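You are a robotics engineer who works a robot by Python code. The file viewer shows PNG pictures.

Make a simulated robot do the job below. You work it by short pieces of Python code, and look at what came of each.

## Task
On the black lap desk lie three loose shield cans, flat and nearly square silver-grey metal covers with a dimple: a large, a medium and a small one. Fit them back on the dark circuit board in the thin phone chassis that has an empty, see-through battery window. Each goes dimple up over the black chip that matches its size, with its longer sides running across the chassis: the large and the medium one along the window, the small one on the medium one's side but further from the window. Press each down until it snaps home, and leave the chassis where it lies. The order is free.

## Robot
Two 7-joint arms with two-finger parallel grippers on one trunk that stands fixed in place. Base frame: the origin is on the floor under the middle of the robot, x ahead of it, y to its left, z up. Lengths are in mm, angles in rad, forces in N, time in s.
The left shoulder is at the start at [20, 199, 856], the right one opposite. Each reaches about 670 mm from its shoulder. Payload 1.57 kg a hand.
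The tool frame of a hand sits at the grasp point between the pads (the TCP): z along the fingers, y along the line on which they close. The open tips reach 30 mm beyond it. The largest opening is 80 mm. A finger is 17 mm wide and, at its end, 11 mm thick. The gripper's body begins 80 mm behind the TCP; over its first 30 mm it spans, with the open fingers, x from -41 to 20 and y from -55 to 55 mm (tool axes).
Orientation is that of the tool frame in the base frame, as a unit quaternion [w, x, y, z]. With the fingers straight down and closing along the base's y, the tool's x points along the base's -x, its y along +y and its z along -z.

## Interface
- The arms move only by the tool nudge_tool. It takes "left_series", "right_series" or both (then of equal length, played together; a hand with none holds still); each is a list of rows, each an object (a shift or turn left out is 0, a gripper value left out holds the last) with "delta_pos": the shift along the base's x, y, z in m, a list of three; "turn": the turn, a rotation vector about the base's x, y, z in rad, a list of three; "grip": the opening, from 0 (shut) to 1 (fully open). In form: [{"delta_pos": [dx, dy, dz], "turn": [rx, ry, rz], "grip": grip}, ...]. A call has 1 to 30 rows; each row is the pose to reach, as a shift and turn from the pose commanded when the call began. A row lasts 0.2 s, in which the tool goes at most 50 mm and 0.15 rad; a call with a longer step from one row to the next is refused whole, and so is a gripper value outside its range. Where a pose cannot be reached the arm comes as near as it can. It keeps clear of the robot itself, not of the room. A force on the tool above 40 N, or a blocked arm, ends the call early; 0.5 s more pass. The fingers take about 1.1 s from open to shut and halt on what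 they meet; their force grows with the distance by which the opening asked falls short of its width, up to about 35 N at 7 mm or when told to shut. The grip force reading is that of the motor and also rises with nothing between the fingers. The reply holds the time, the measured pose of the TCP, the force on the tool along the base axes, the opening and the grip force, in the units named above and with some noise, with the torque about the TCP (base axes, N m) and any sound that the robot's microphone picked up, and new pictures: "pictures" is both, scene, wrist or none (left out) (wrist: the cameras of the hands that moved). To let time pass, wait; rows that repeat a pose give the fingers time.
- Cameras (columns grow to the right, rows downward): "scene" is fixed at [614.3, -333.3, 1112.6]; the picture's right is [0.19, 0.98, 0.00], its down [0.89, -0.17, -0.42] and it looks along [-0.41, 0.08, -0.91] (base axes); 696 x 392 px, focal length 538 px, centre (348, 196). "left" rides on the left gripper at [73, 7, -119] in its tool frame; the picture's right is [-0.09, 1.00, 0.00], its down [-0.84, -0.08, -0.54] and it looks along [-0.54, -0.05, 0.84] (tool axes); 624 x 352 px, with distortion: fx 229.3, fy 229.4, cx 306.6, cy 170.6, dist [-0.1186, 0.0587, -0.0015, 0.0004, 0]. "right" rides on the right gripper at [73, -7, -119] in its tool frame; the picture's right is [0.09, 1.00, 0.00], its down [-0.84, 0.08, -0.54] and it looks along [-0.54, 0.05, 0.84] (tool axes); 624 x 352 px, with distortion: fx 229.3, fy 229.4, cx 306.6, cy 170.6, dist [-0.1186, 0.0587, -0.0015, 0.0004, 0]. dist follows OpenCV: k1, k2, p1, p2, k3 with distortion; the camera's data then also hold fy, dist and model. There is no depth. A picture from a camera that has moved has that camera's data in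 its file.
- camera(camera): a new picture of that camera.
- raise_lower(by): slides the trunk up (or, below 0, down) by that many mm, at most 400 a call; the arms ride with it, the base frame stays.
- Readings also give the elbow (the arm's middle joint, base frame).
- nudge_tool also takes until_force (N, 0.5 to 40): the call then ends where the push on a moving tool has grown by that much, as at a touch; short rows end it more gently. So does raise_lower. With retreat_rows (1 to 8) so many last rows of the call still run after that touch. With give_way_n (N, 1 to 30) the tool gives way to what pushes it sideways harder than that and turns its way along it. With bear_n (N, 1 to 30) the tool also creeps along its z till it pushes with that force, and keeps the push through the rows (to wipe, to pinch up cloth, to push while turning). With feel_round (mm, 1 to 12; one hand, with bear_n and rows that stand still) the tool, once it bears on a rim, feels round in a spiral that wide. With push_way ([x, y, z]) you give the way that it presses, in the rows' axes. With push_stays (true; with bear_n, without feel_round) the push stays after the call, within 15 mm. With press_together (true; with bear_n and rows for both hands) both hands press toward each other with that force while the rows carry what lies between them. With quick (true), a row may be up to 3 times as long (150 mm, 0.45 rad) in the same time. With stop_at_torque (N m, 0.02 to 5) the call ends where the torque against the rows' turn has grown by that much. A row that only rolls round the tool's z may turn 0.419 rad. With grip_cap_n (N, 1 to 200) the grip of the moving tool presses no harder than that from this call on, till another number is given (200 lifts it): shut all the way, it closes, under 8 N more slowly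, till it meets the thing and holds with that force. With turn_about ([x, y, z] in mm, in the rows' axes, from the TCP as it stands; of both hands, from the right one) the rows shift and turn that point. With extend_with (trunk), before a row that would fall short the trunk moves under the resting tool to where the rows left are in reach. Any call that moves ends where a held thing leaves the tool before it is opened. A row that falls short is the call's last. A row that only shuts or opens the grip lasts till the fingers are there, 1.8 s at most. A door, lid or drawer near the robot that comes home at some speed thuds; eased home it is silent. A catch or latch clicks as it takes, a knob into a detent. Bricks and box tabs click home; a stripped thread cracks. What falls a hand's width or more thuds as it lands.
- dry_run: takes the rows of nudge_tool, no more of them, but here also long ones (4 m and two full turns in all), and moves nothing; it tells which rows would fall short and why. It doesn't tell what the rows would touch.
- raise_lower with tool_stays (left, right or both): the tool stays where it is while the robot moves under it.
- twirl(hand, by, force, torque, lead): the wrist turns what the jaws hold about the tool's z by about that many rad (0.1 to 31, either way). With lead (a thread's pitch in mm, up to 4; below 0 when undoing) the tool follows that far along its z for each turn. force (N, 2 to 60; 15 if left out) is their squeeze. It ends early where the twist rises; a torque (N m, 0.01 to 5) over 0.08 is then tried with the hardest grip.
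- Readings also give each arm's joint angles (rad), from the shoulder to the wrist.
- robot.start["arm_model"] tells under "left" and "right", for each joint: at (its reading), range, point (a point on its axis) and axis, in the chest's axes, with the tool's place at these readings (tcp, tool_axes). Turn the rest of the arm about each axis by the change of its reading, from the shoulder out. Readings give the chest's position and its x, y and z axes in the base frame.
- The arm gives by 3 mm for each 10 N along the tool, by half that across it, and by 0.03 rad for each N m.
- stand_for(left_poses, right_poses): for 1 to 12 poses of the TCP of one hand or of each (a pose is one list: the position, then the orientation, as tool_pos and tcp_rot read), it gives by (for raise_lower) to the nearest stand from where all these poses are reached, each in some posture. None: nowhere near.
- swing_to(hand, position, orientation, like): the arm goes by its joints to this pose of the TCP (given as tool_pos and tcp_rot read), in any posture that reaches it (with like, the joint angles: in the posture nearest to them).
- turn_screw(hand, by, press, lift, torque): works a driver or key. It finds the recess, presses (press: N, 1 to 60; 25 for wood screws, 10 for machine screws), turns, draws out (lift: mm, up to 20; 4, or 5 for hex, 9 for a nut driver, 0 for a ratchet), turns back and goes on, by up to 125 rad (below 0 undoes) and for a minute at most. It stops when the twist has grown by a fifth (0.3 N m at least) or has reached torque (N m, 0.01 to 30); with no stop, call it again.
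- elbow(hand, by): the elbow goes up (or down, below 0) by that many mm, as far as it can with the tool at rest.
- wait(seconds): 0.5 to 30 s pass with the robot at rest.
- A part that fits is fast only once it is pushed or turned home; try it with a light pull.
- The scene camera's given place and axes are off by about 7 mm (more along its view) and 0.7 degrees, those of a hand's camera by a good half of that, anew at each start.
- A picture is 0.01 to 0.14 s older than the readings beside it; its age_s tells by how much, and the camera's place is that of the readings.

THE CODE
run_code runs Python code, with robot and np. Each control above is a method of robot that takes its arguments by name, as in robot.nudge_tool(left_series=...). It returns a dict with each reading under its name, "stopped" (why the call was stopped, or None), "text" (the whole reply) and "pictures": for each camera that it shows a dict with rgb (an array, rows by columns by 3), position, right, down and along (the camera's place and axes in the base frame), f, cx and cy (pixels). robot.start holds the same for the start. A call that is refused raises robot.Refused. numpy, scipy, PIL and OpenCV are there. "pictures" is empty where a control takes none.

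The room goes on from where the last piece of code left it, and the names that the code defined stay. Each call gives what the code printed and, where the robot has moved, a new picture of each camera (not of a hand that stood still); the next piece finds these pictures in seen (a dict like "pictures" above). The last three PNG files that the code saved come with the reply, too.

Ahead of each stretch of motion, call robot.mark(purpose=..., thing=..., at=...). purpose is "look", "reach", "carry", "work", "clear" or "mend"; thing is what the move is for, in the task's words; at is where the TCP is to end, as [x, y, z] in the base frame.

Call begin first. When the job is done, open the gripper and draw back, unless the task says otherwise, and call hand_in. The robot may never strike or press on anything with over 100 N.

Request:
begin()

```text
The code runs in /workdir/runs/start0.
t: 0.0
left_tool_pos: [240.4, -25.5, 571.1]
left_tcp_rot: [0.0, 0.001, 1.0, 0.0]
left_ft_force: [-0.2, 0.1, -1.1]
left_torque: [-0.01, 0.02, -0.02]
left_opening: 80.1
left_grasp_force: 0.0
left_joint angles: [0.833, 0.016, -1.187, 1.82, 0.867, -2.011, 1.492]
left_elbow: [204.6, 179.9, 698.8]
right_tool_pos: [194.2, -289.9, 522.8]
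right_tcp_rot: [0.001, 0.0, 1.0, 0.001]
right_ft_force: [0.5, 0.2, 0.5]
right_torque: [0.01, 0.0, 0.0]
right_opening: 80.2
right_grasp_force: 0.1
right_joint angles: [-0.332, 1.178, -0.101, 2.325, 0.993, -1.518, 0.723]
right_elbow: [14.1, -416.6, 761.7]
trunk travel left (down, up): [-231.0, 1009.0]
chest position: [1.1, -0.1, 855.8]
chest axes: [[1.0, 0.0, 0.0], [0.0, 1.0, 0.0], [0.0, 0.0, 1.0]]
at 0 s; pictures: scene, right, left
```

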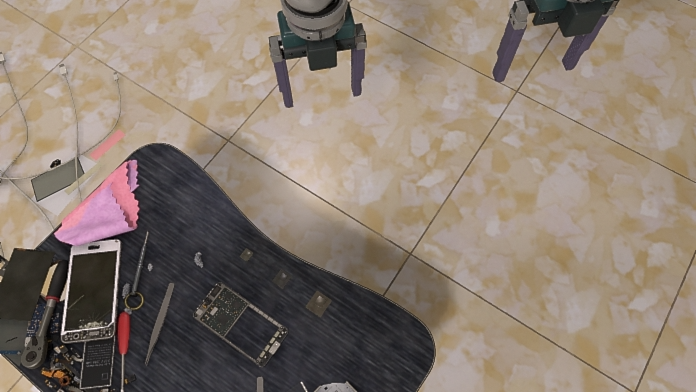

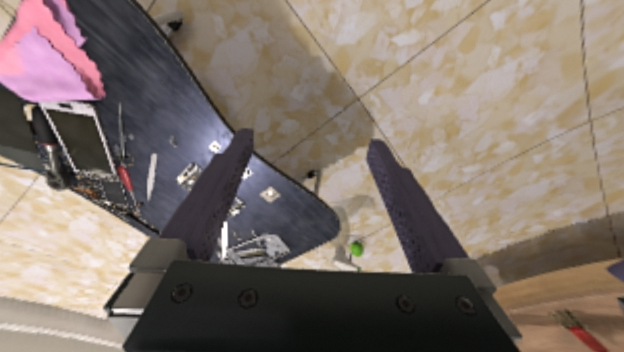

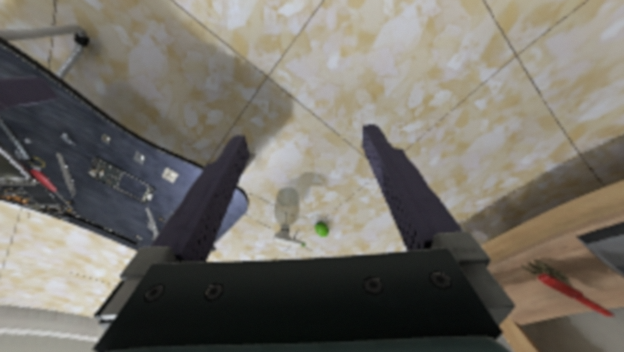

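```python
import cv2, numpy as np
from PIL import Image
S=robot.start
print(S.keys())
for k,p in S['pictures'].items():
    print(k,{a:b for a,b in p.items() if a!='rgb'})
def crop(p,box,sc,name):
    im=Image.fromarray(p['rgb'] if isinstance(p,dict) else p).crop(box)
    im=im.resize((im.width*sc,im.height*sc),Image.BICUBIC); im.save(name)
crop(S['pictures']['scene'],(170,230,370,392),6,'a.png')
crop(S['pictures']['right'],(130,110,350,280),5,'b.png')
crop(S['pictures']['left'],(40,100,240,250),5,'c.png')
print(S['arm_model'])
```

```text
dict_keys(['stopped', 'text', 't', 'left_tool_pos', 'left_tcp_rot', 'left_ft_force', 'left_torque', 'left_opening', 'left_grasp_force', 'left_joint angles', 'left_elbow', 'right_tool_pos', 'right_tcp_rot', 'right_ft_force', 'right_torque', 'right_opening', 'right_grasp_force', 'right_joint angles', 'right_elbow', 'trunk travel left (down, up)', 'chest position', 'chest axes', 'pictures', 'arm_model'])
scene {'position': array([ 614.3, -333.3, 1112.6]), 'right': array([0.1887, 0.982 , 0.    ]), 'down': array([ 0.8917, -0.1713, -0.4189]), 'along': array([-0.4114,  0.079 , -0.908 ]), 'f': 538.5, 'cx': 348.0, 'cy': 196.0, 'age_s': 0.041}
right {'position': array([ 121.3, -296.8,  642.4]), 'right': array([-0.0943,  0.9956, -0.0012]), 'down': array([0.8369, 0.0799, 0.5414]), 'along': array([ 0.5392,  0.05  , -0.8407]), 'f': 229.3, 'cx': 306.6, 'cy': 170.6, 'fy': 229.4, 'dist': array([-0.1186,  0.0587, -0.0015,  0.0004,  0.    ]), 'model': 'radial', 'age_s': 0.044}
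left {'position': array([167.3, -18.9, 690.8]), 'right': array([0.0923, 0.9958, 0.0014]), 'down': array([ 0.8369, -0.0783,  0.5417]), 'along': array([ 0.5395, -0.0489, -0.8406]), 'f': 229.3, 'cx': 306.6, 'cy': 170.6, 'fy': 229.4, 'dist': array([-0.1186,  0.0587, -0.0015,  0.0004,  0.    ]), 'model': 'radial', 'age_s': 0.043}
{'left': {'at': [0.83287, 0.01536, -1.18735, 1.82038, 0.86691, -2.0101, 1.49191], 'range': [[-1.15192, 2.96706], [-0.40143, 2.56563], [-2.56563, 2.56563], [0.03491, 2.51327], [-2.86234, 2.86234], [-2.00713, 2.00713], [-3.00197, 3.00197]], 'point': [[20.0, 137.8, 0.0], [20.0, 198.9, 0.0], [73.1, 200.0, -48.3], [203.8, 178.3, -153.9], [229.3, 108.9, -139.2], [240.1, -26.5, -75.4], [240.1, -26.5, -130.4]], 'axis': [[0.0, -1.0, 0.0], [0.6728, 0.0, 0.7399], [-0.7398, -0.0153, 0.6727], [-0.6197, -0.3741, -0.69], [-0.0714, 0.9023, -0.4251], [-0.9969, -0.0789, 0.0], [0.0001, -0.0002, 1.0]], 'slides': [False, False, False, False, False, False, False], 'tcp': [240.1, -26.5, -285.4], 'tool_axes': [[-1.0, 0.0, 0.0001], [0.0, 1.0, 0.0002], [-0.0001, 0.0002, -1.0]]}, 'right': {'at': [-0.33126, 1.17862, -0.10158, 2.3253, 0.99222, -1.51861, 0.72187], 'range': [[-1.15192, 2.96706], [-0.40143, 2.56563], [-2.56563, 2.56563], [0.03491, 2.51327], [-2.86234, 2.86234], [-2.00713, 2.00713], [-3.00197, 3.00197]], 'point': [[20.0, -137.8, 0.0], [20.0, -198.9, 0.0], [11.1, -265.3, -25.9], [14.1, -419.0, -97.2], [81.0, -389.2, -115.3], [193.3, -289.9, -123.2], [193.3, -290.0, -178.2]], 'axis': [[0.0, -1.0, 0.0], [-0.9456, 0.0, 0.3253], [-0.1243, -0.9241, -0.3613], [0.395, -0.3802, 0.8364], [0.7484, 0.6612, -0.0529], [0.6621, -0.7494, 0.0005], [-0.0001, -0.0008, -1.0]], 'slides': [False, False, False, False, False, False, False], 'tcp': [193.3, -290.1, -333.2], 'tool_axes': [[-1.0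, -0.0019, 0.0001], [-0.0019, 1.0, -0.0008], [-0.0001, -0.0008, -1.0]]}}
at 0 s; pictures: a.png, b.png, c.png
```

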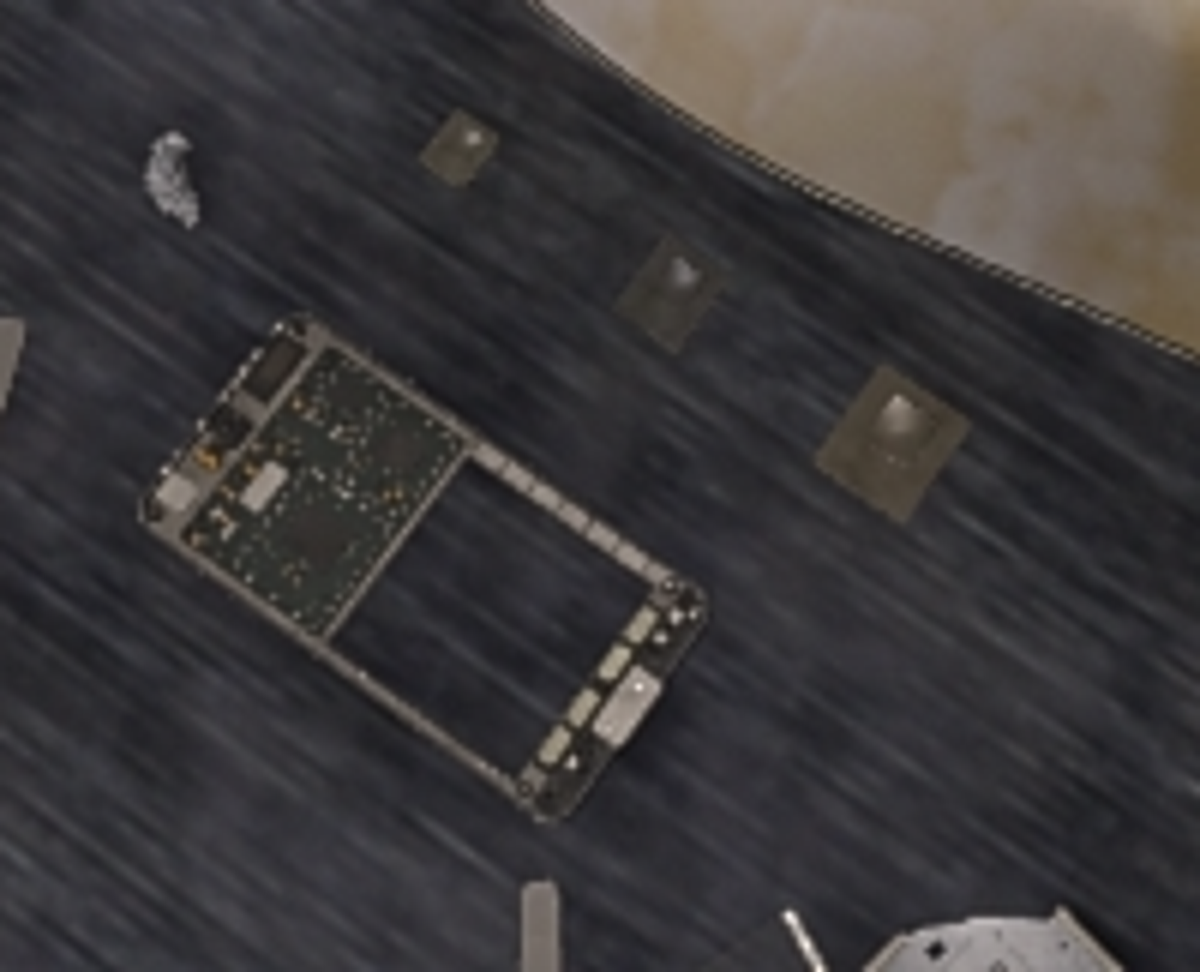

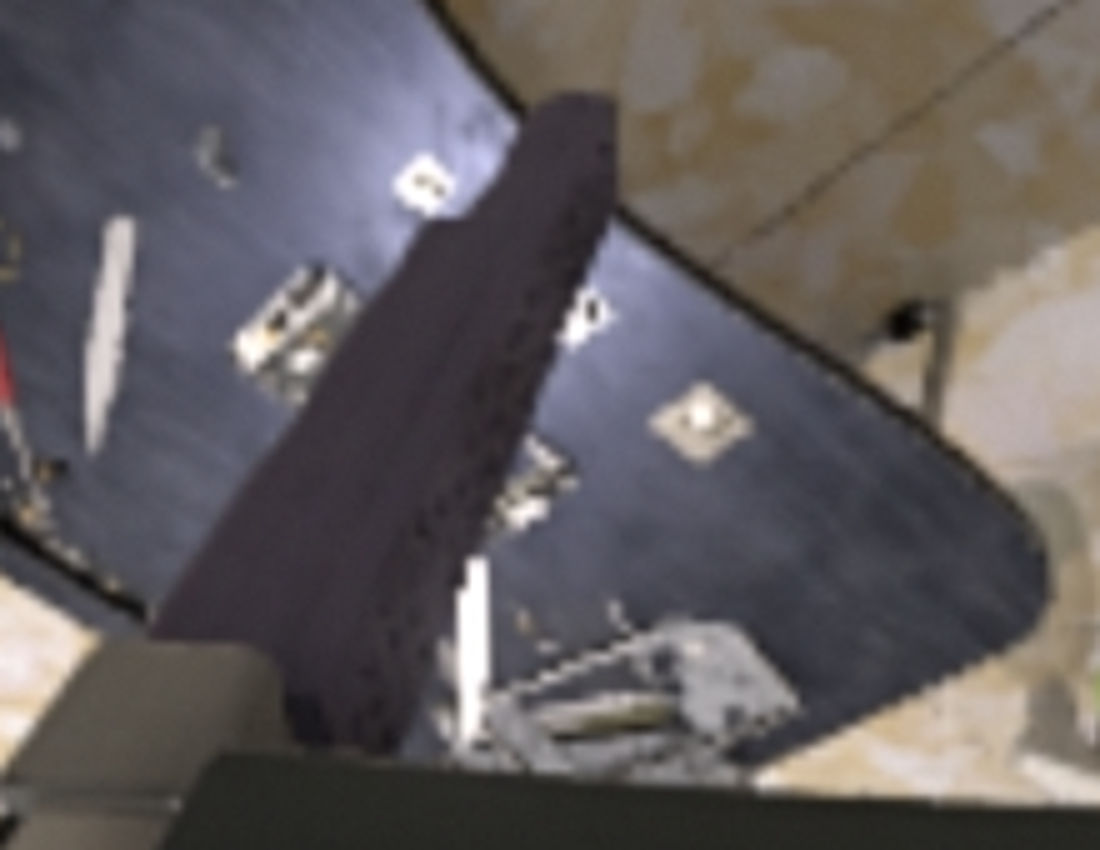

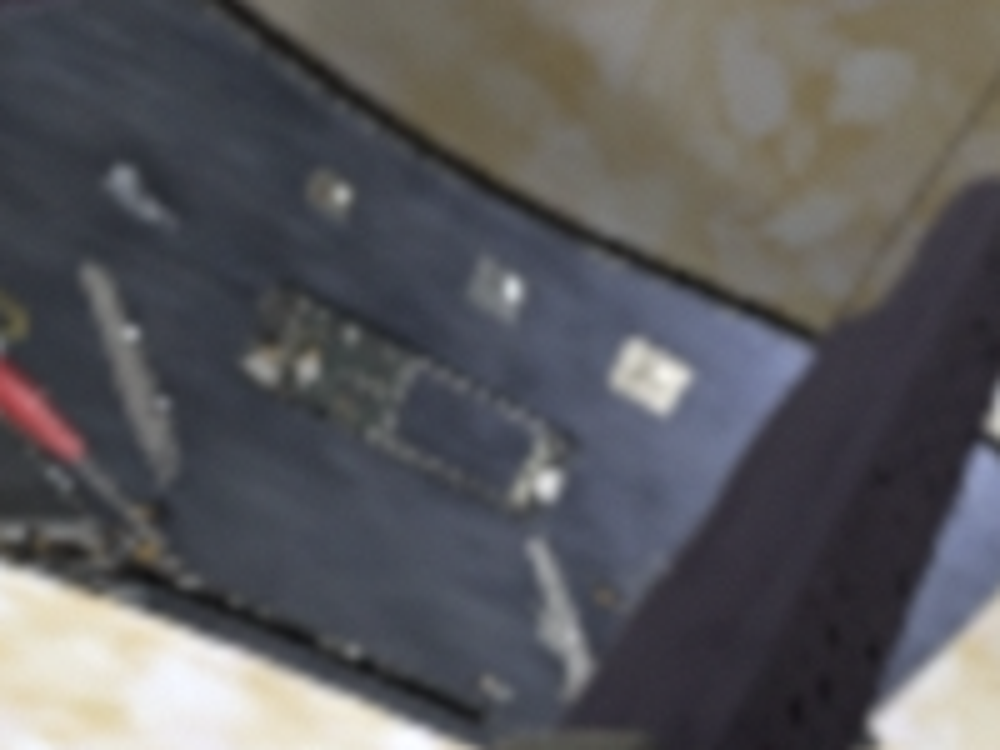

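```python
def ray(p,u,v):
    if 'dist' in p:
        K=np.array([[p['f'],0,p['cx']],[0,p['fy'],p['cy']],[0,0,1.]])
        x,y=cv2.undistortPointsIter(np.array([[[u,v]]],float),K,np.array(p['dist']),None,None,(3,100,1e-9))[0,0]
    else:
        x,y=(u-p['cx'])/p['f'],(v-p['cy'])/p['f']
    d=x*np.array(p['right'])+y*np.array(p['down'])+np.array(p['along'])
    return np.array(p['position'],float),d/np.linalg.norm(d)
def tri(obs):
    A=np.zeros((3,3));b=np.zeros(3);R=[]
    for p,u,v in obs:
        o,d=ray(p,u,v);M=np.eye(3)-np.outer(d,d);A+=M;b+=M@o;R.append((o,M))
    X=np.linalg.solve(A,b)
    return X,[round(float(np.linalg.norm(M@(X-o))),2) for o,M in R]
def onz(p,u,v,z):
    o,d=ray(p,u,v);return o+d*(z-o[2])/d[2]
def proj(p,X):
    X=np.atleast_2d(X).astype(float)-p['position']
    c=np.stack([X@p['right'],X@p['down'],X@p['along']],1)
    x=c[:,0]/c[:,2];y=c[:,1]/c[:,2]
    if 'dist' in p:
        k1,k2,p1,p2,k3=p['dist'];r2=x*x+y*y;g=1+k1*r2+k2*r2*r2+k3*r2**3
        xd=x*g+2*p1*x*y+p2*(r2+2*x*x);yd=y*g+p1*(r2+2*y*y)+2*p2*x*y
        return np.stack([p['f']*xd+p['cx'],p['fy']*yd+p['cy']],1)
    return np.stack([p['f']*x+p['cx'],p['f']*y+p['cy']],1)
P=S['pictures']
o=-0.5
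print(tri([(P['scene'],318.7+o,303.8+o),(P['right'],270.4+o,194.6+o),(P['left'],170.2+o,175.4+o)]))
print(tri([(P['scene'],246.5+o,254.7+o),(P['right'],214.8+o,146.8+o),(P['left'],106+o,138.6+o)]))
print(tri([(P['scene'],170+672/6+o,230+293/6+o),(P['left'],40+498/5+o,100+290/5+o)]))
```

```text
(array([ 410.34516005, -342.36450254,  287.87825496]), [1.44, 0.51, 1.22])
(array([ 311.61757683, -441.16075505,  288.83684269]), [0.71, 1.41, 1.34])
(array([ 360.73624669, -391.7900695 ,  288.15819789]), [0.64, 0.64])
at 0 s; pictures: none, as the robot has not moved
```

```python
def grab(cam,n=8):
    ps=[robot.camera(camera=cam)['pictures'][cam] for i in range(n)]
    p=dict(ps[-1]); p['rgb']=np.mean([q['rgb'].astype(np.float32) for q in ps],0)
    for k in ('position','right','down','along'): p[k]=np.mean([q[k] for q in ps],0)
    return p
def rect(p,c,ang,w,h,z,s):
    # top view; image right = u axis (angle ang), image up = v axis
    u=np.array([np.cos(ang),np.sin(ang),0]);v=np.array([-np.sin(ang),np.cos(ang),0])
    xs=(np.arange(int(w*s))+.5)/s-w/2; ys=h/2-(np.arange(int(h*s))+.5)/s
    X=np.array([c[0],c[1],z])+xs[None,:,None]*u+ys[:,None,None]*v
    uv=proj(p,X.reshape(-1,3)).reshape(len(ys),len(xs),2).astype(np.float32)
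    return cv2.remap(p['rgb'].astype(np.float32),uv[...,0],uv[...,1],cv2.INTER_CUBIC)
def save(im,name,gain=1,gam=1):
    Image.fromarray((255*np.clip(np.asarray(im,float)*gain/255,0,1)**gam).astype(np.uint8)).save(name)
sc0=grab('scene',12)
r0=grab('right',4)
im=rect(sc0,(390,-410),np.radians(45),220,160,288,6)
save(im,'a.png',1.8,0.9)
print(robot.camera(camera='scene').keys())
```

```text
dict_keys(['stopped', 'text', 'taken', 'pictures'])
at 0 s; pictures: a.png
```

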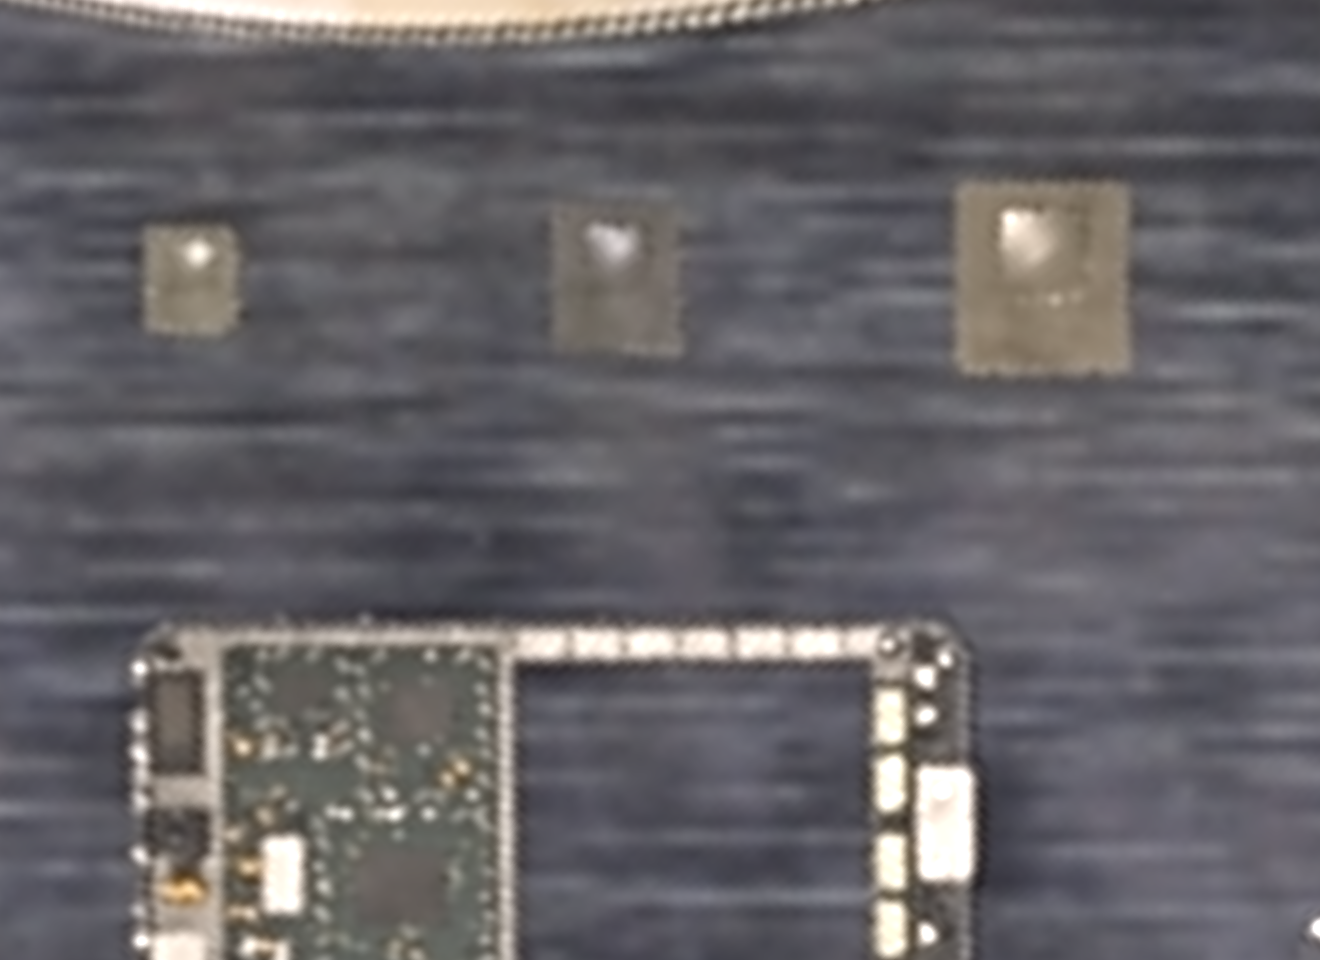

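```python
A=np.radians(45);U=np.array([np.cos(A),np.sin(A),0]);V=np.array([-np.sin(A),np.cos(A),0])
C0=np.array([390,-410,0.])
def uv2w(u,v,z): return C0+u*U+v*V+np.array([0,0,z])
def w2uv(X): X=np.array(X)-C0; return np.array([X@U,X@V,X[...,2]]).T
c=uv2w(-50,-57,0)
save(rect(sc0,c,A,90,80,288,12),'a.png',2.0,0.9)
save(rect(sc0,(400,-420),A,640,420,288,2),'b.png',1.3,0.9)
print(c)
```

```text
[ 394.94974747 -485.66042559    0.        ]
at 0 s; pictures: a.png, b.png
```

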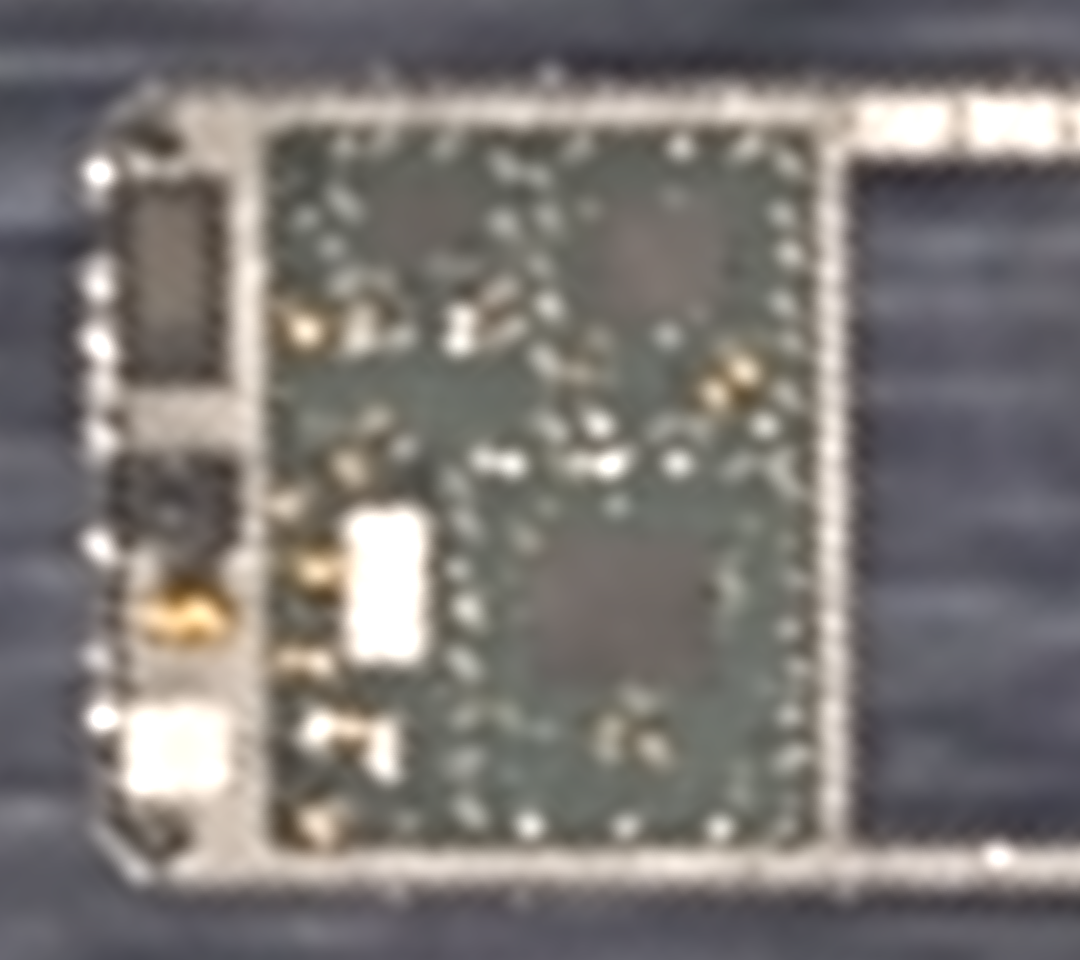

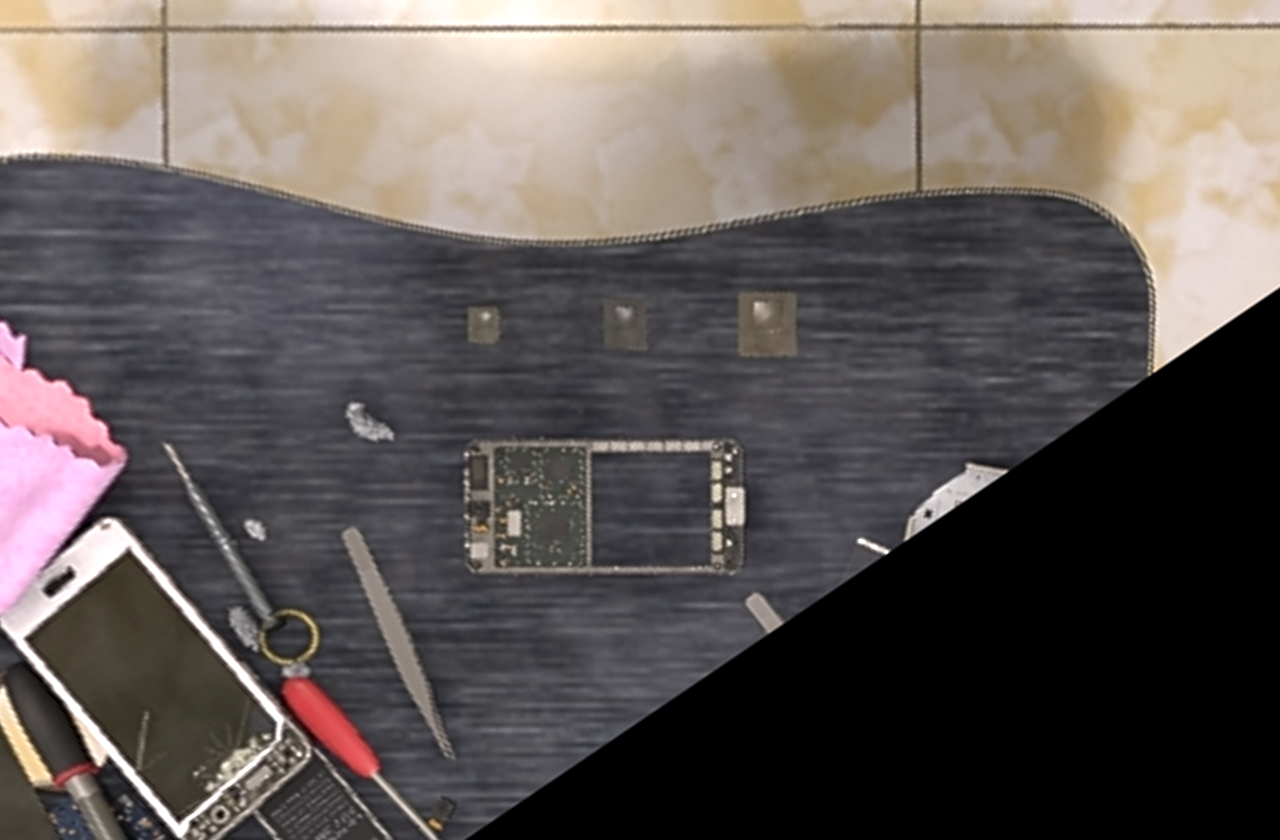

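```python
from scipy.spatial.transform import Rotation as Rot
def q2R(q): return Rot.from_quat([q[1],q[2],q[3],q[0]])
def R2q(R): q=R.as_quat(); return [float(q[3]),float(q[0]),float(q[1]),float(q[2])]
R0=q2R([0,0,1,0])
def ori(yaw,lean,ax=None):
    # lean: tool z tilts toward -V
    return Rot.from_rotvec(-np.radians(lean)*(U if ax is None else ax))*Rot.from_euler('z',yaw,degrees=True)*R0
print(ori(-45,10).as_matrix().round(3))
seats={'L':(-42.8,-70.75),'M':(-39.4,-41),'S':(-59.75,-37.2)}
for k,(u,v) in seats.items():
    for yaw in (-45,45,-135):
        out=[]
        for lean in (0,2,4,6,8,10,12):
            R=ori(yaw,lean); tip=uv2w(u,v,288); tcp=tip-30*R.apply([0,0,1])
            r=robot.stand_for(right_poses=[list(map(float,tcp))+R2q(R)])
            out.append((lean,r.get('by')))
        print(k,yaw,out)
print(r)
def cropf(p,box,sc,name,gain=1,gam=1):
    im=p['rgb'][box[1]:box[3],box[0]:box[2]].astype(np.float32)
    save(cv2.resize(im,None,fx=sc,fy=sc,interpolation=cv2.INTER_CUBIC),name,gain,gam)
cropf(sc0,(250,0,630,120),4,'a.png',1.2,0.8)
cropf(r0,(190,110,430,230),6,'b.png',1.3,0.7)
```

```text
[[-0.696  0.707  0.123]
 [ 0.696  0.707 -0.123]
 [-0.174 -0.    -0.985]]
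L -45 [(0, None), (2, None), (4, None), (6, None), (8, None), (10, None), (12, None)]
L 45 [(0, None), (2, None), (4, None), (6, None), (8, None), (10, None), (12, None)]
L -135 [(0, None), (2, None), (4, None), (6, None), (8, None), (10, None), (12, None)]
M -45 [(0, None), (2, None), (4, None), (6, None), (8, None), (10, -200.0), (12, -200.0)]
M 45 [(0, None), (2, None), (4, None), (6, None), (8, None), (10, -200.0), (12, -200.0)]
M -135 [(0, None), (2, None), (4, None), (6, None), (8, None), (10, -200.0), (12, -200.0)]
S -45 [(0, None), (2, None), (4, None), (6, None), (8, -200.0), (10, -200.0), (12, -200.0)]
S 45 [(0, None), (2, None), (4, None), (6, None), (8, -200.0), (10, -200.0), (12, -200.0)]
S -135 [(0, None), (2, None), (4, None), (6, None), (8, -200.0), (10, -200.0), (12, -200.0)]
{'stopped': None, 'text': 'by: -200.0', 'by': -200.0, 'pictures': {}}
at 0 s; pictures: scene, a.png, b.png
```

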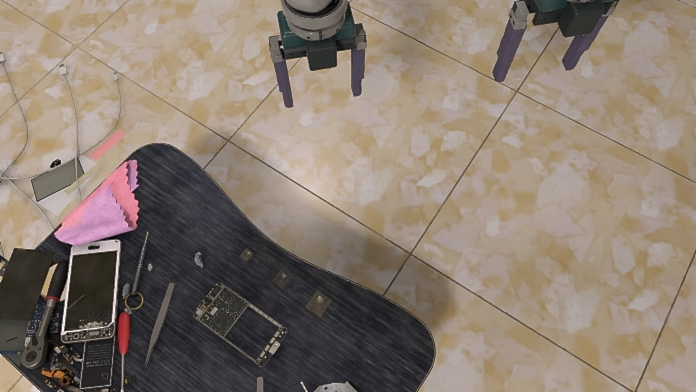

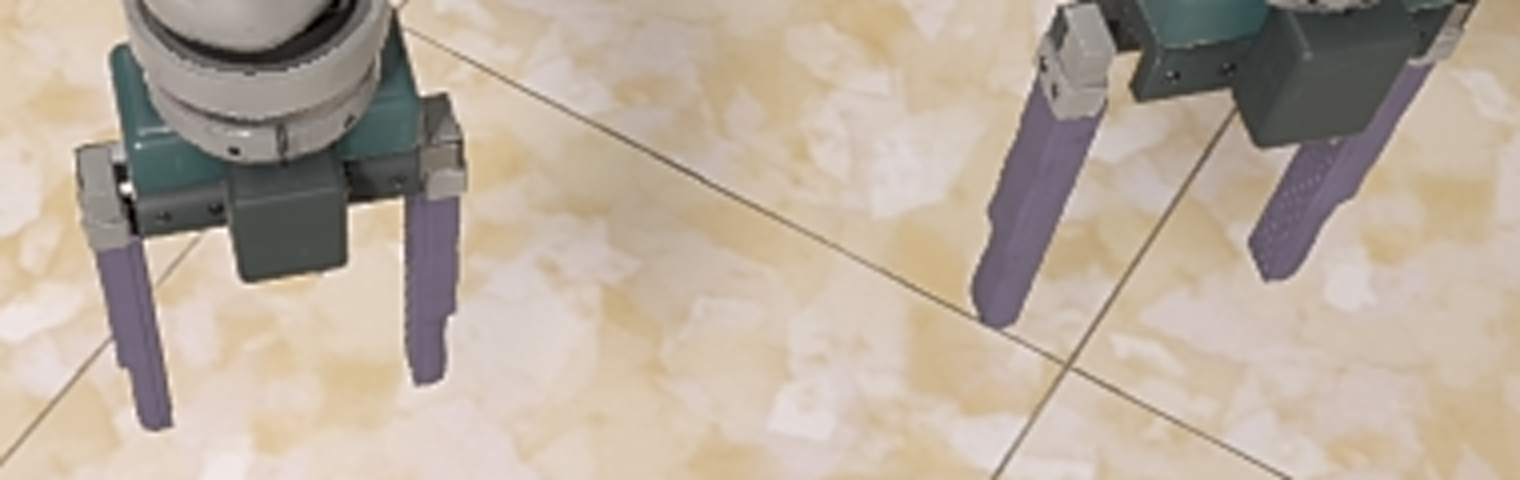

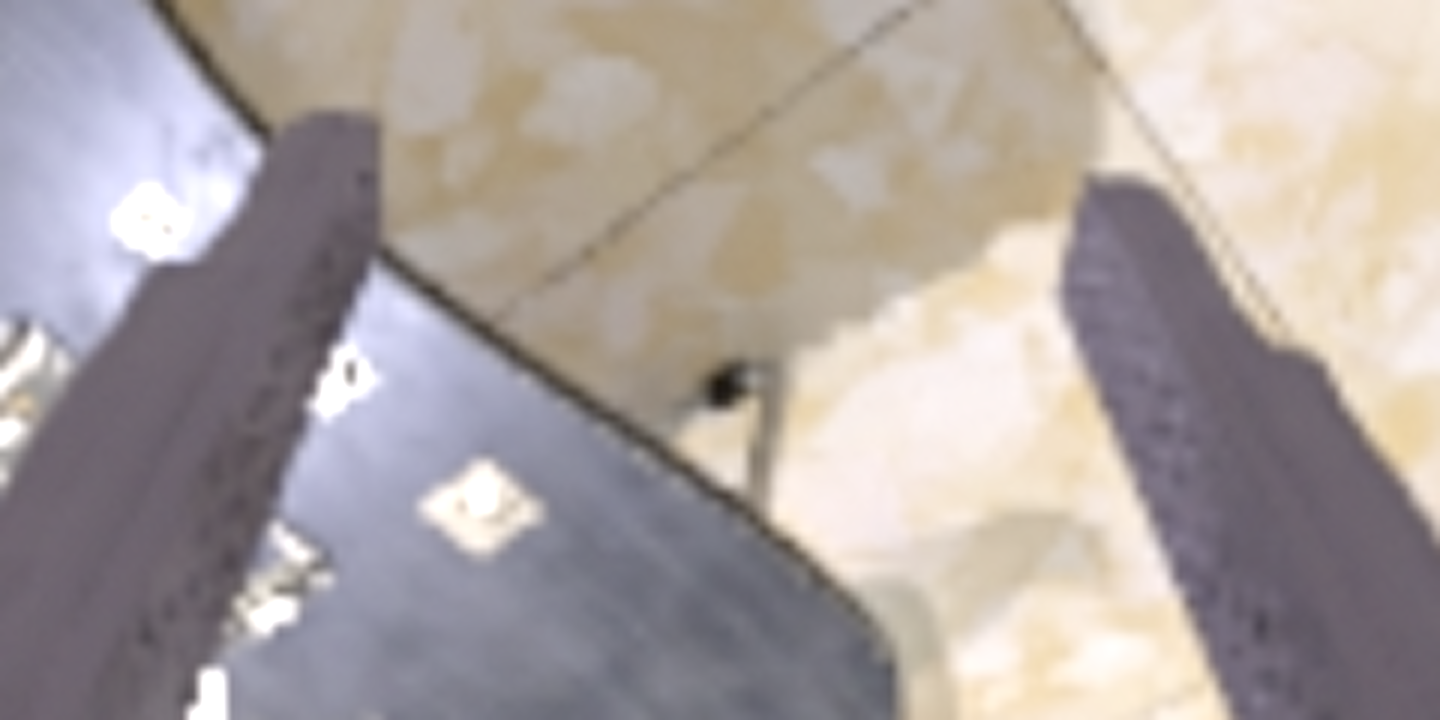

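```python
am=S['arm_model']['right']
def fk(q,chest=np.array([1.1,-0.1,855.8]),allp=False):
    T=np.eye(4);pts=[]
    for i in range(7):
        a=np.array(am['axis'][i]);a=a/np.linalg.norm(a);p=np.array(am['point'][i])
        pts.append(T[:3,:3]@p+T[:3,3]+chest)
        R=Rot.from_rotvec(a*(q[i]-am['at'][i])).as_matrix()
        M=np.eye(4);M[:3,:3]=R;M[:3,3]=p-R@p;T=T@M
    pos=T[:3,:3]@np.array(am['tcp'])+T[:3,3]+chest
    Rm=T[:3,:3]@np.array(am['tool_axes']).T
    return (pos,Rm,pts) if allp else (pos,Rm)
for e in (0.035,0.1,0.2,0.3,0.4,0.5,0.6,0.8,1.0):
    q=list(am['at']);q[3]=e;_,_,pts=fk(q,allp=True);print(e,np.linalg.norm(pts[5]-pts[1]).round(1))
sh=np.array([21,-199,626])
for k,(u,v) in seats.items():
    print(k,[(lean,np.linalg.norm(uv2w(u,v,288)-240*ori(-45,lean).apply([0,0,1])-sh).round(0)) for lean in (0,4,8,10,12,14,16,18,20)])
for lean in (13,14,15,16,17,18,20,22):
    R=ori(-45,lean); tcp=uv2w(-42.8,-70.75,288)-30*R.apply([0,0,1])
    print(lean,robot.stand_for(right_poses=[list(map(float,tcp))+R2q(R)])['text'])
```

```text
0.035 460.9
0.1 462.1
0.2 463.0
0.3 462.8
0.4 461.3
0.5 458.8
0.6 455.0
0.8 444.2
1.0 429.0
L [(0, np.float64(496.0)), (4, np.float64(479.0)), (8, np.float64(464.0)), (10, np.float64(456.0)), (12, np.float64(448.0)), (14, np.float64(441.0)), (16, np.float64(434.0)), (18, np.float64(427.0)), (20, np.float64(420.0))]
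M [(0, np.float64(467.0)), (4, np.float64(451.0)), (8, np.float64(436.0)), (10, np.float64(428.0)), (12, np.float64(421.0)), (14, np.float64(413.0)), (16, np.float64(406.0)), (18, np.float64(399.0)), (20, np.float64(393.0))]
S [(0, np.float64(461.0)), (4, np.float64(445.0)), (8, np.float64(429.0)), (10, np.float64(421.0)), (12, np.float64(414.0)), (14, np.float64(407.0)), (16, np.float64(399.0)), (18, np.float64(392.0)), (20, np.float64(386.0))]
13 by: None
14 by: None
15 by: None
16 by: None
17 by: -200.0
18 by: -200.0
20 by: -200.0
22 by: -200.0
at 0 s; pictures: scene
```

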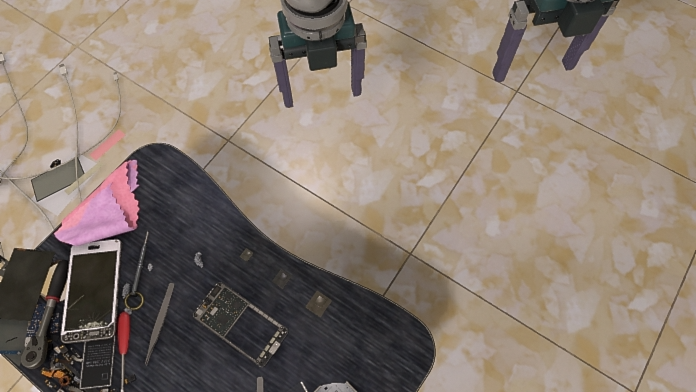

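```python
KP=np.array([8.5,0,30.])
RW=ori(-45,17)
st={'pos':np.array(S['right_tool_pos'],float),'R':R0}
log=[]
def brief(r):
    R=q2R(r['right_tcp_rot']);k=np.array(r['right_tool_pos'])+R.apply(KP);F=np.array(r['right_ft_force'])
    e=(R*RW.inv()).as_rotvec()
    print('t',r.get('t'),'stop',r['stopped'],'K',w2uv(k).round(2),'rot',np.degrees([e@U,e@V,e[2]]).round(2),'F',np.round([F@U,F@V,F[2]],1),'open',r['right_opening'],r['right_grasp_force'],[l for l in r['text'].split('\n') if 'sound' in l.lower() or 'click' in l.lower()])
    log.append(r)
def tcp_of(u,v,z,R=None):
    R=RW if R is None else R
    return uv2w(u,v,z)-R.apply(KP)
def rows_to(pos,R,n,grip=None,g0=None):
    d=pos-st['pos'];w=(R*st['R'].inv()).as_rotvec();rows=[]
    for i in range(1,n+1):
        s=0.5-0.5*np.cos(np.pi*i/n)
        row={'delta_pos':list(map(float,d*s/1000)),'turn':list(map(float,w*s))}
        if grip is not None: row['grip']=float(grip/80)
        rows.append(row)
    return rows
def go(u,v,z,n,R=None,grip=None,**kw):
    R=RW if R is None else R
    pos=tcp_of(u,v,z,R)
    r=robot.nudge_tool(right_series=rows_to(pos,R,n,grip),**kw)
    st['pos']=pos;st['R']=R
    if r['stopped']: st['pos']=np.array(r['right_tool_pos'],float)
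    brief(r);return r
def mark(p,t,u,v,z): robot.mark(purpose=p,thing=t,at=[float(x) for x in tcp_of(u,v,z)])
mark('reach','small shield can',-77.5,37,287)
r=robot.raise_lower(by=-165);print(r['text'])
st['pos'][2]-=165
pA=grab('right',4)
rows=rows_to(tcp_of(-77.5,37,325),RW,11)
print(robot.dry_run(right_series=rows)['text'])
```

```text
t: 2.5
left_tool_pos: [240.9, -27.0, 406.3]
left_tcp_rot: [0.0, 0.001, 1.0, 0.0]
left_ft_force: [0.2, -0.2, -0.1]
left_torque: [0.0, 0.02, 0.0]
left_opening: 80.1
left_grasp_force: 0.1
left_joint angles: [0.833, 0.014, -1.187, 1.82, 0.867, -2.011, 1.491]
left_elbow: [203.5, 175.3, 536.9]
right_tool_pos: [193.6, -290.3, 359.6]
right_tcp_rot: [0.001, 0.0, 1.0, 0.0]
right_ft_force: [-0.6, 0.2, 0.4]
right_torque: [0.02, -0.01, 0.0]
right_opening: 80.2
right_grasp_force: 0.0
right_joint angles: [-0.333, 1.18, -0.099, 2.327, 0.993, -1.518, 0.723]
right_elbow: [12.8, -419.0, 594.3]
trunk travel left (down, up): [-66.0, 1174.0]
chest position: [-0.3, -0.6, 691.6]
chest axes: [[1.0, 0.0, 0.0001], [0.0, 1.0, -0.0001], [-0.0001, 0.0001, 1.0]]
every row is in reach
at 3 s; pictures: scene, right, left
```

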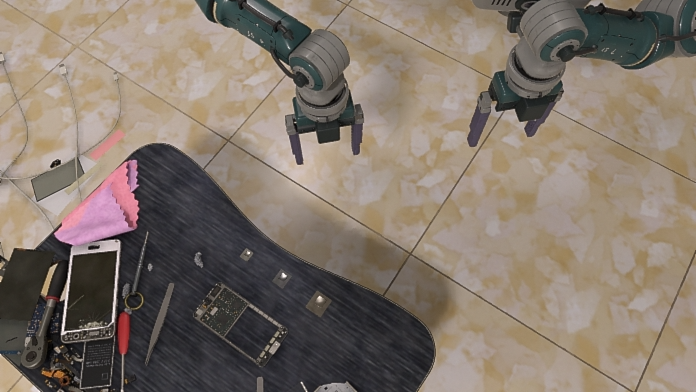

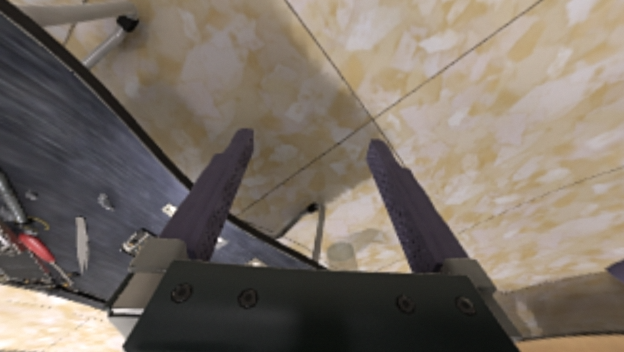

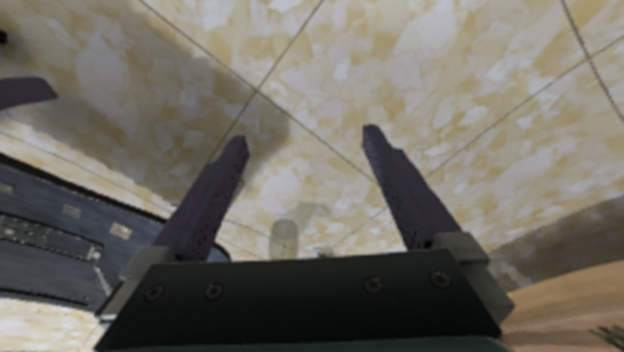

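```python
sc1=grab('scene',10)
r=go(-77.5,37,325,11)
print(r['text'])
pB=grab('right',12); scB=grab('scene',8)
cropf(pB,(220,110,460,270),6,'a.png',1.2,0.8)
```

```text
t 5.2 stop None K [-79.02  37.35 324.23] rot [ 0.03  0.06 -0.1 ] F [-0.2  0.4  0.2] open 80.2 0.1 []
t: 5.2
left_tool_pos: [240.0, -26.5, 405.7]
left_tcp_rot: [0.0, 0.001, 1.0, 0.0]
left_ft_force: [0.3, 0.5, -0.5]
left_torque: [0.0, 0.0, 0.02]
left_opening: 80.1
left_grasp_force: 0.0
left_joint angles: [0.833, 0.016, -1.187, 1.819, 0.866, -2.009, 1.491]
left_elbow: [203.5, 175.3, 536.9]
right_tool_pos: [307.3, -439.0, 355.4]
right_tcp_rot: [0.136, 0.379, 0.913, -0.057]
right_ft_force: [-0.4, 0.1, 0.2]
right_torque: [0.0, 0.0, -0.03]
right_opening: 80.2
right_grasp_force: 0.1
right_joint angles: [-0.031, 1.052, -0.052, 1.714, 0.803, -1.393, 0.96]
right_elbow: [40.6, -404.0, 574.5]
right joints allow a turn about the tool's z of: [4.189, -4.189]
trunk travel left (down, up): [-66.0, 1174.0]
chest position: [-0.5, -0.5, 691.6]
chest axes: [[1.0, 0.0, -0.0001], [0.0, 1.0, 0.0], [0.0001, 0.0, 1.0]]
at 5 s; pictures: scene, right, a.png
```

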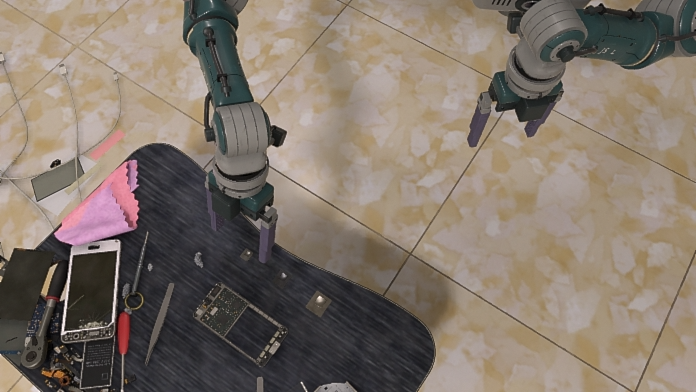

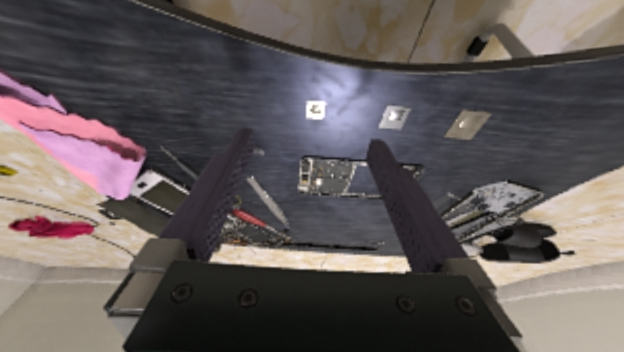

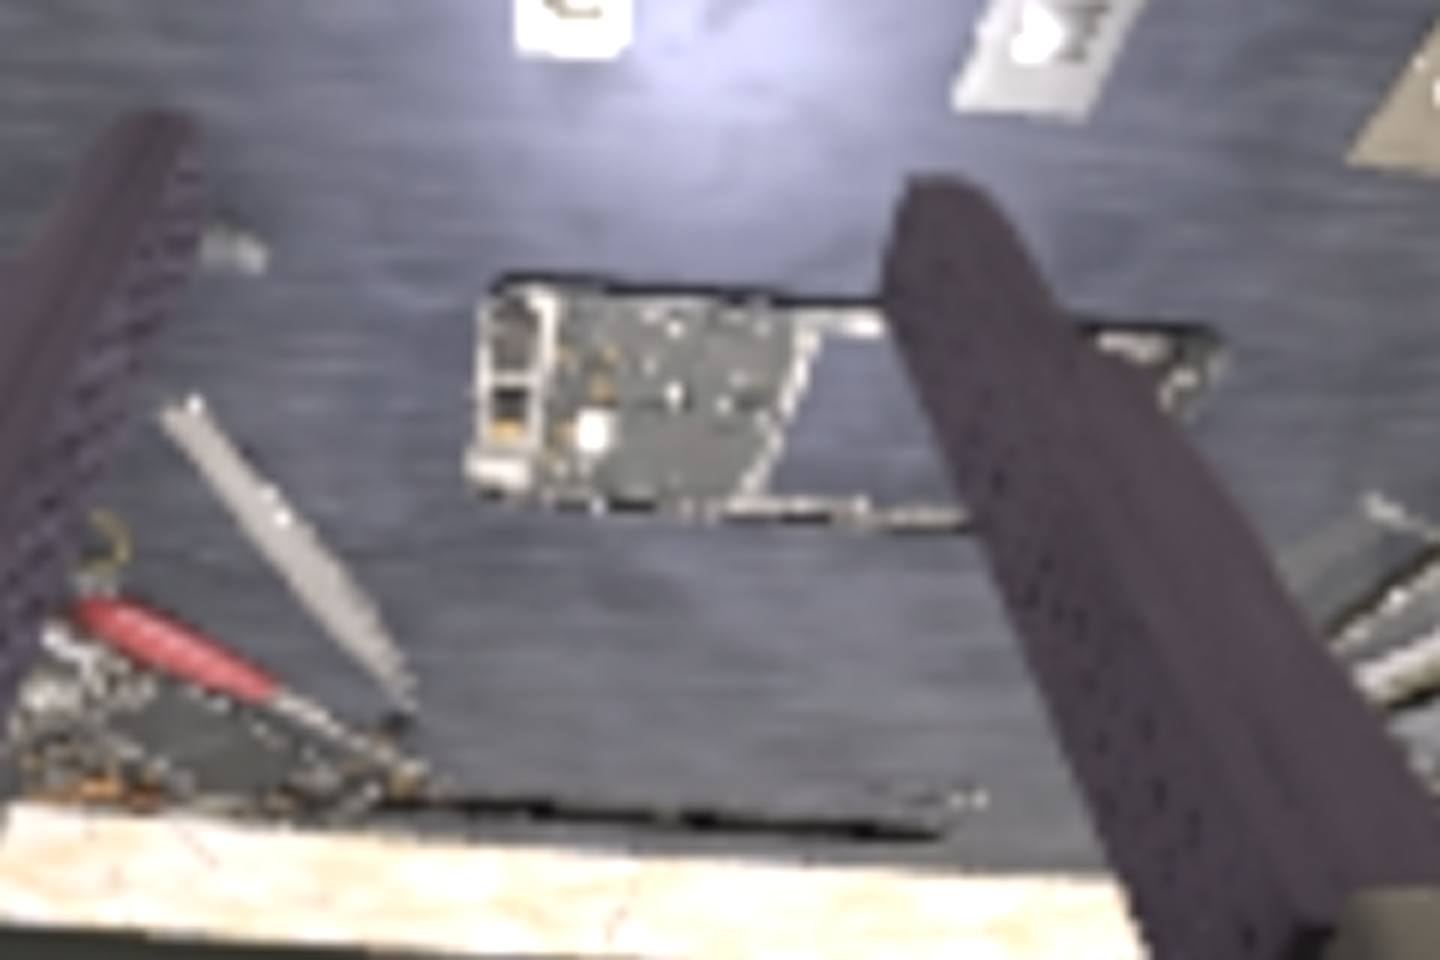

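```python
def view(p,u,v,w,h,z,s,name,gain=1,gam=1,grid=10,boxes=(),ret=False):
    im=rect(p,uv2w(u,v,0),A,w,h,z,s)
    im=(255*np.clip(im*gain/255,0,1)**gam).astype(np.uint8).copy()
    if grid:
        for g in np.arange(np.ceil((u-w/2)/grid)*grid,u+w/2,grid):
            x=int(round((g-u+w/2)*s));cv2.line(im,(x,0),(x,12),(255,255,0),1);cv2.putText(im,'%g'%g,(x-12,26),0,0.4,(255,255,0),1)
        for g in np.arange(np.ceil((v-h/2)/grid)*grid,v+h/2,grid):
            y=int(round((v+h/2-g)*s));cv2.line(im,(0,y),(12,y),(255,255,0),1);cv2.putText(im,'%g'%g,(14,y+4),0,0.4,(255,255,0),1)
    for (a,b,c,d) in boxes:
        cv2.rectangle(im,(int(round((a-c/2-u+w/2)*s)),int(round((v+h/2-b-d/2)*s))),(int(round((a+c/2-u+w/2)*s)),int(round((v+h/2-b+d/2)*s))),(255,0,0),1)
    if ret: return im
    Image.fromarray(im).save(name)
view(pB,-10,-15,200,160,288,6,'a.png')
view(sc1,-10,-15,200,160,288,6,'b.png',1.8)
# fingertip model on the picture
def toolpose(r): return np.array(r['right_tool_pos'],float),q2R(r['right_tcp_rot'])
pos,R=toolpose(log[-1])
im=cv2.resize(pA['rgb'][110:200,210:410],None,fx=7,fy=7,interpolation=cv2.INTER_CUBIC)
im=(255*np.clip(im*1.3/255,0,1)**.7).astype(np.uint8).copy()
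for sg in (1,-1):
    pts=np.array([[8.5,40*sg,0],[8.5,40*sg,30],[-8.5,40*sg,30],[-8.5,40*sg,0],[-8.5,40*sg,30],[-8.5,51*sg,30],[8.5,51*sg,30],[8.5,40*sg,30]])
    q=(proj(pB,pos+R.apply(pts))+.5-[210,110])*7
    cv2.polylines(im,[q.round().astype(np.int32)],False,(255,0,0),1)
Image.fromarray(im).save('c.png')
print(R.inv().apply(pB['position']-pos),R.inv().apply([pB['right'],pB['down'],pB['along']]))
```

```text
[  73.65026413   -7.19979158 -119.59402826] [[ 0.09099273  0.99591041 -0.00119913]
 [-0.83625581  0.07569988 -0.54305893]
 [-0.54072072  0.05050624  0.83971485]]
at 5 s; pictures: a.png, b.png, c.png
```

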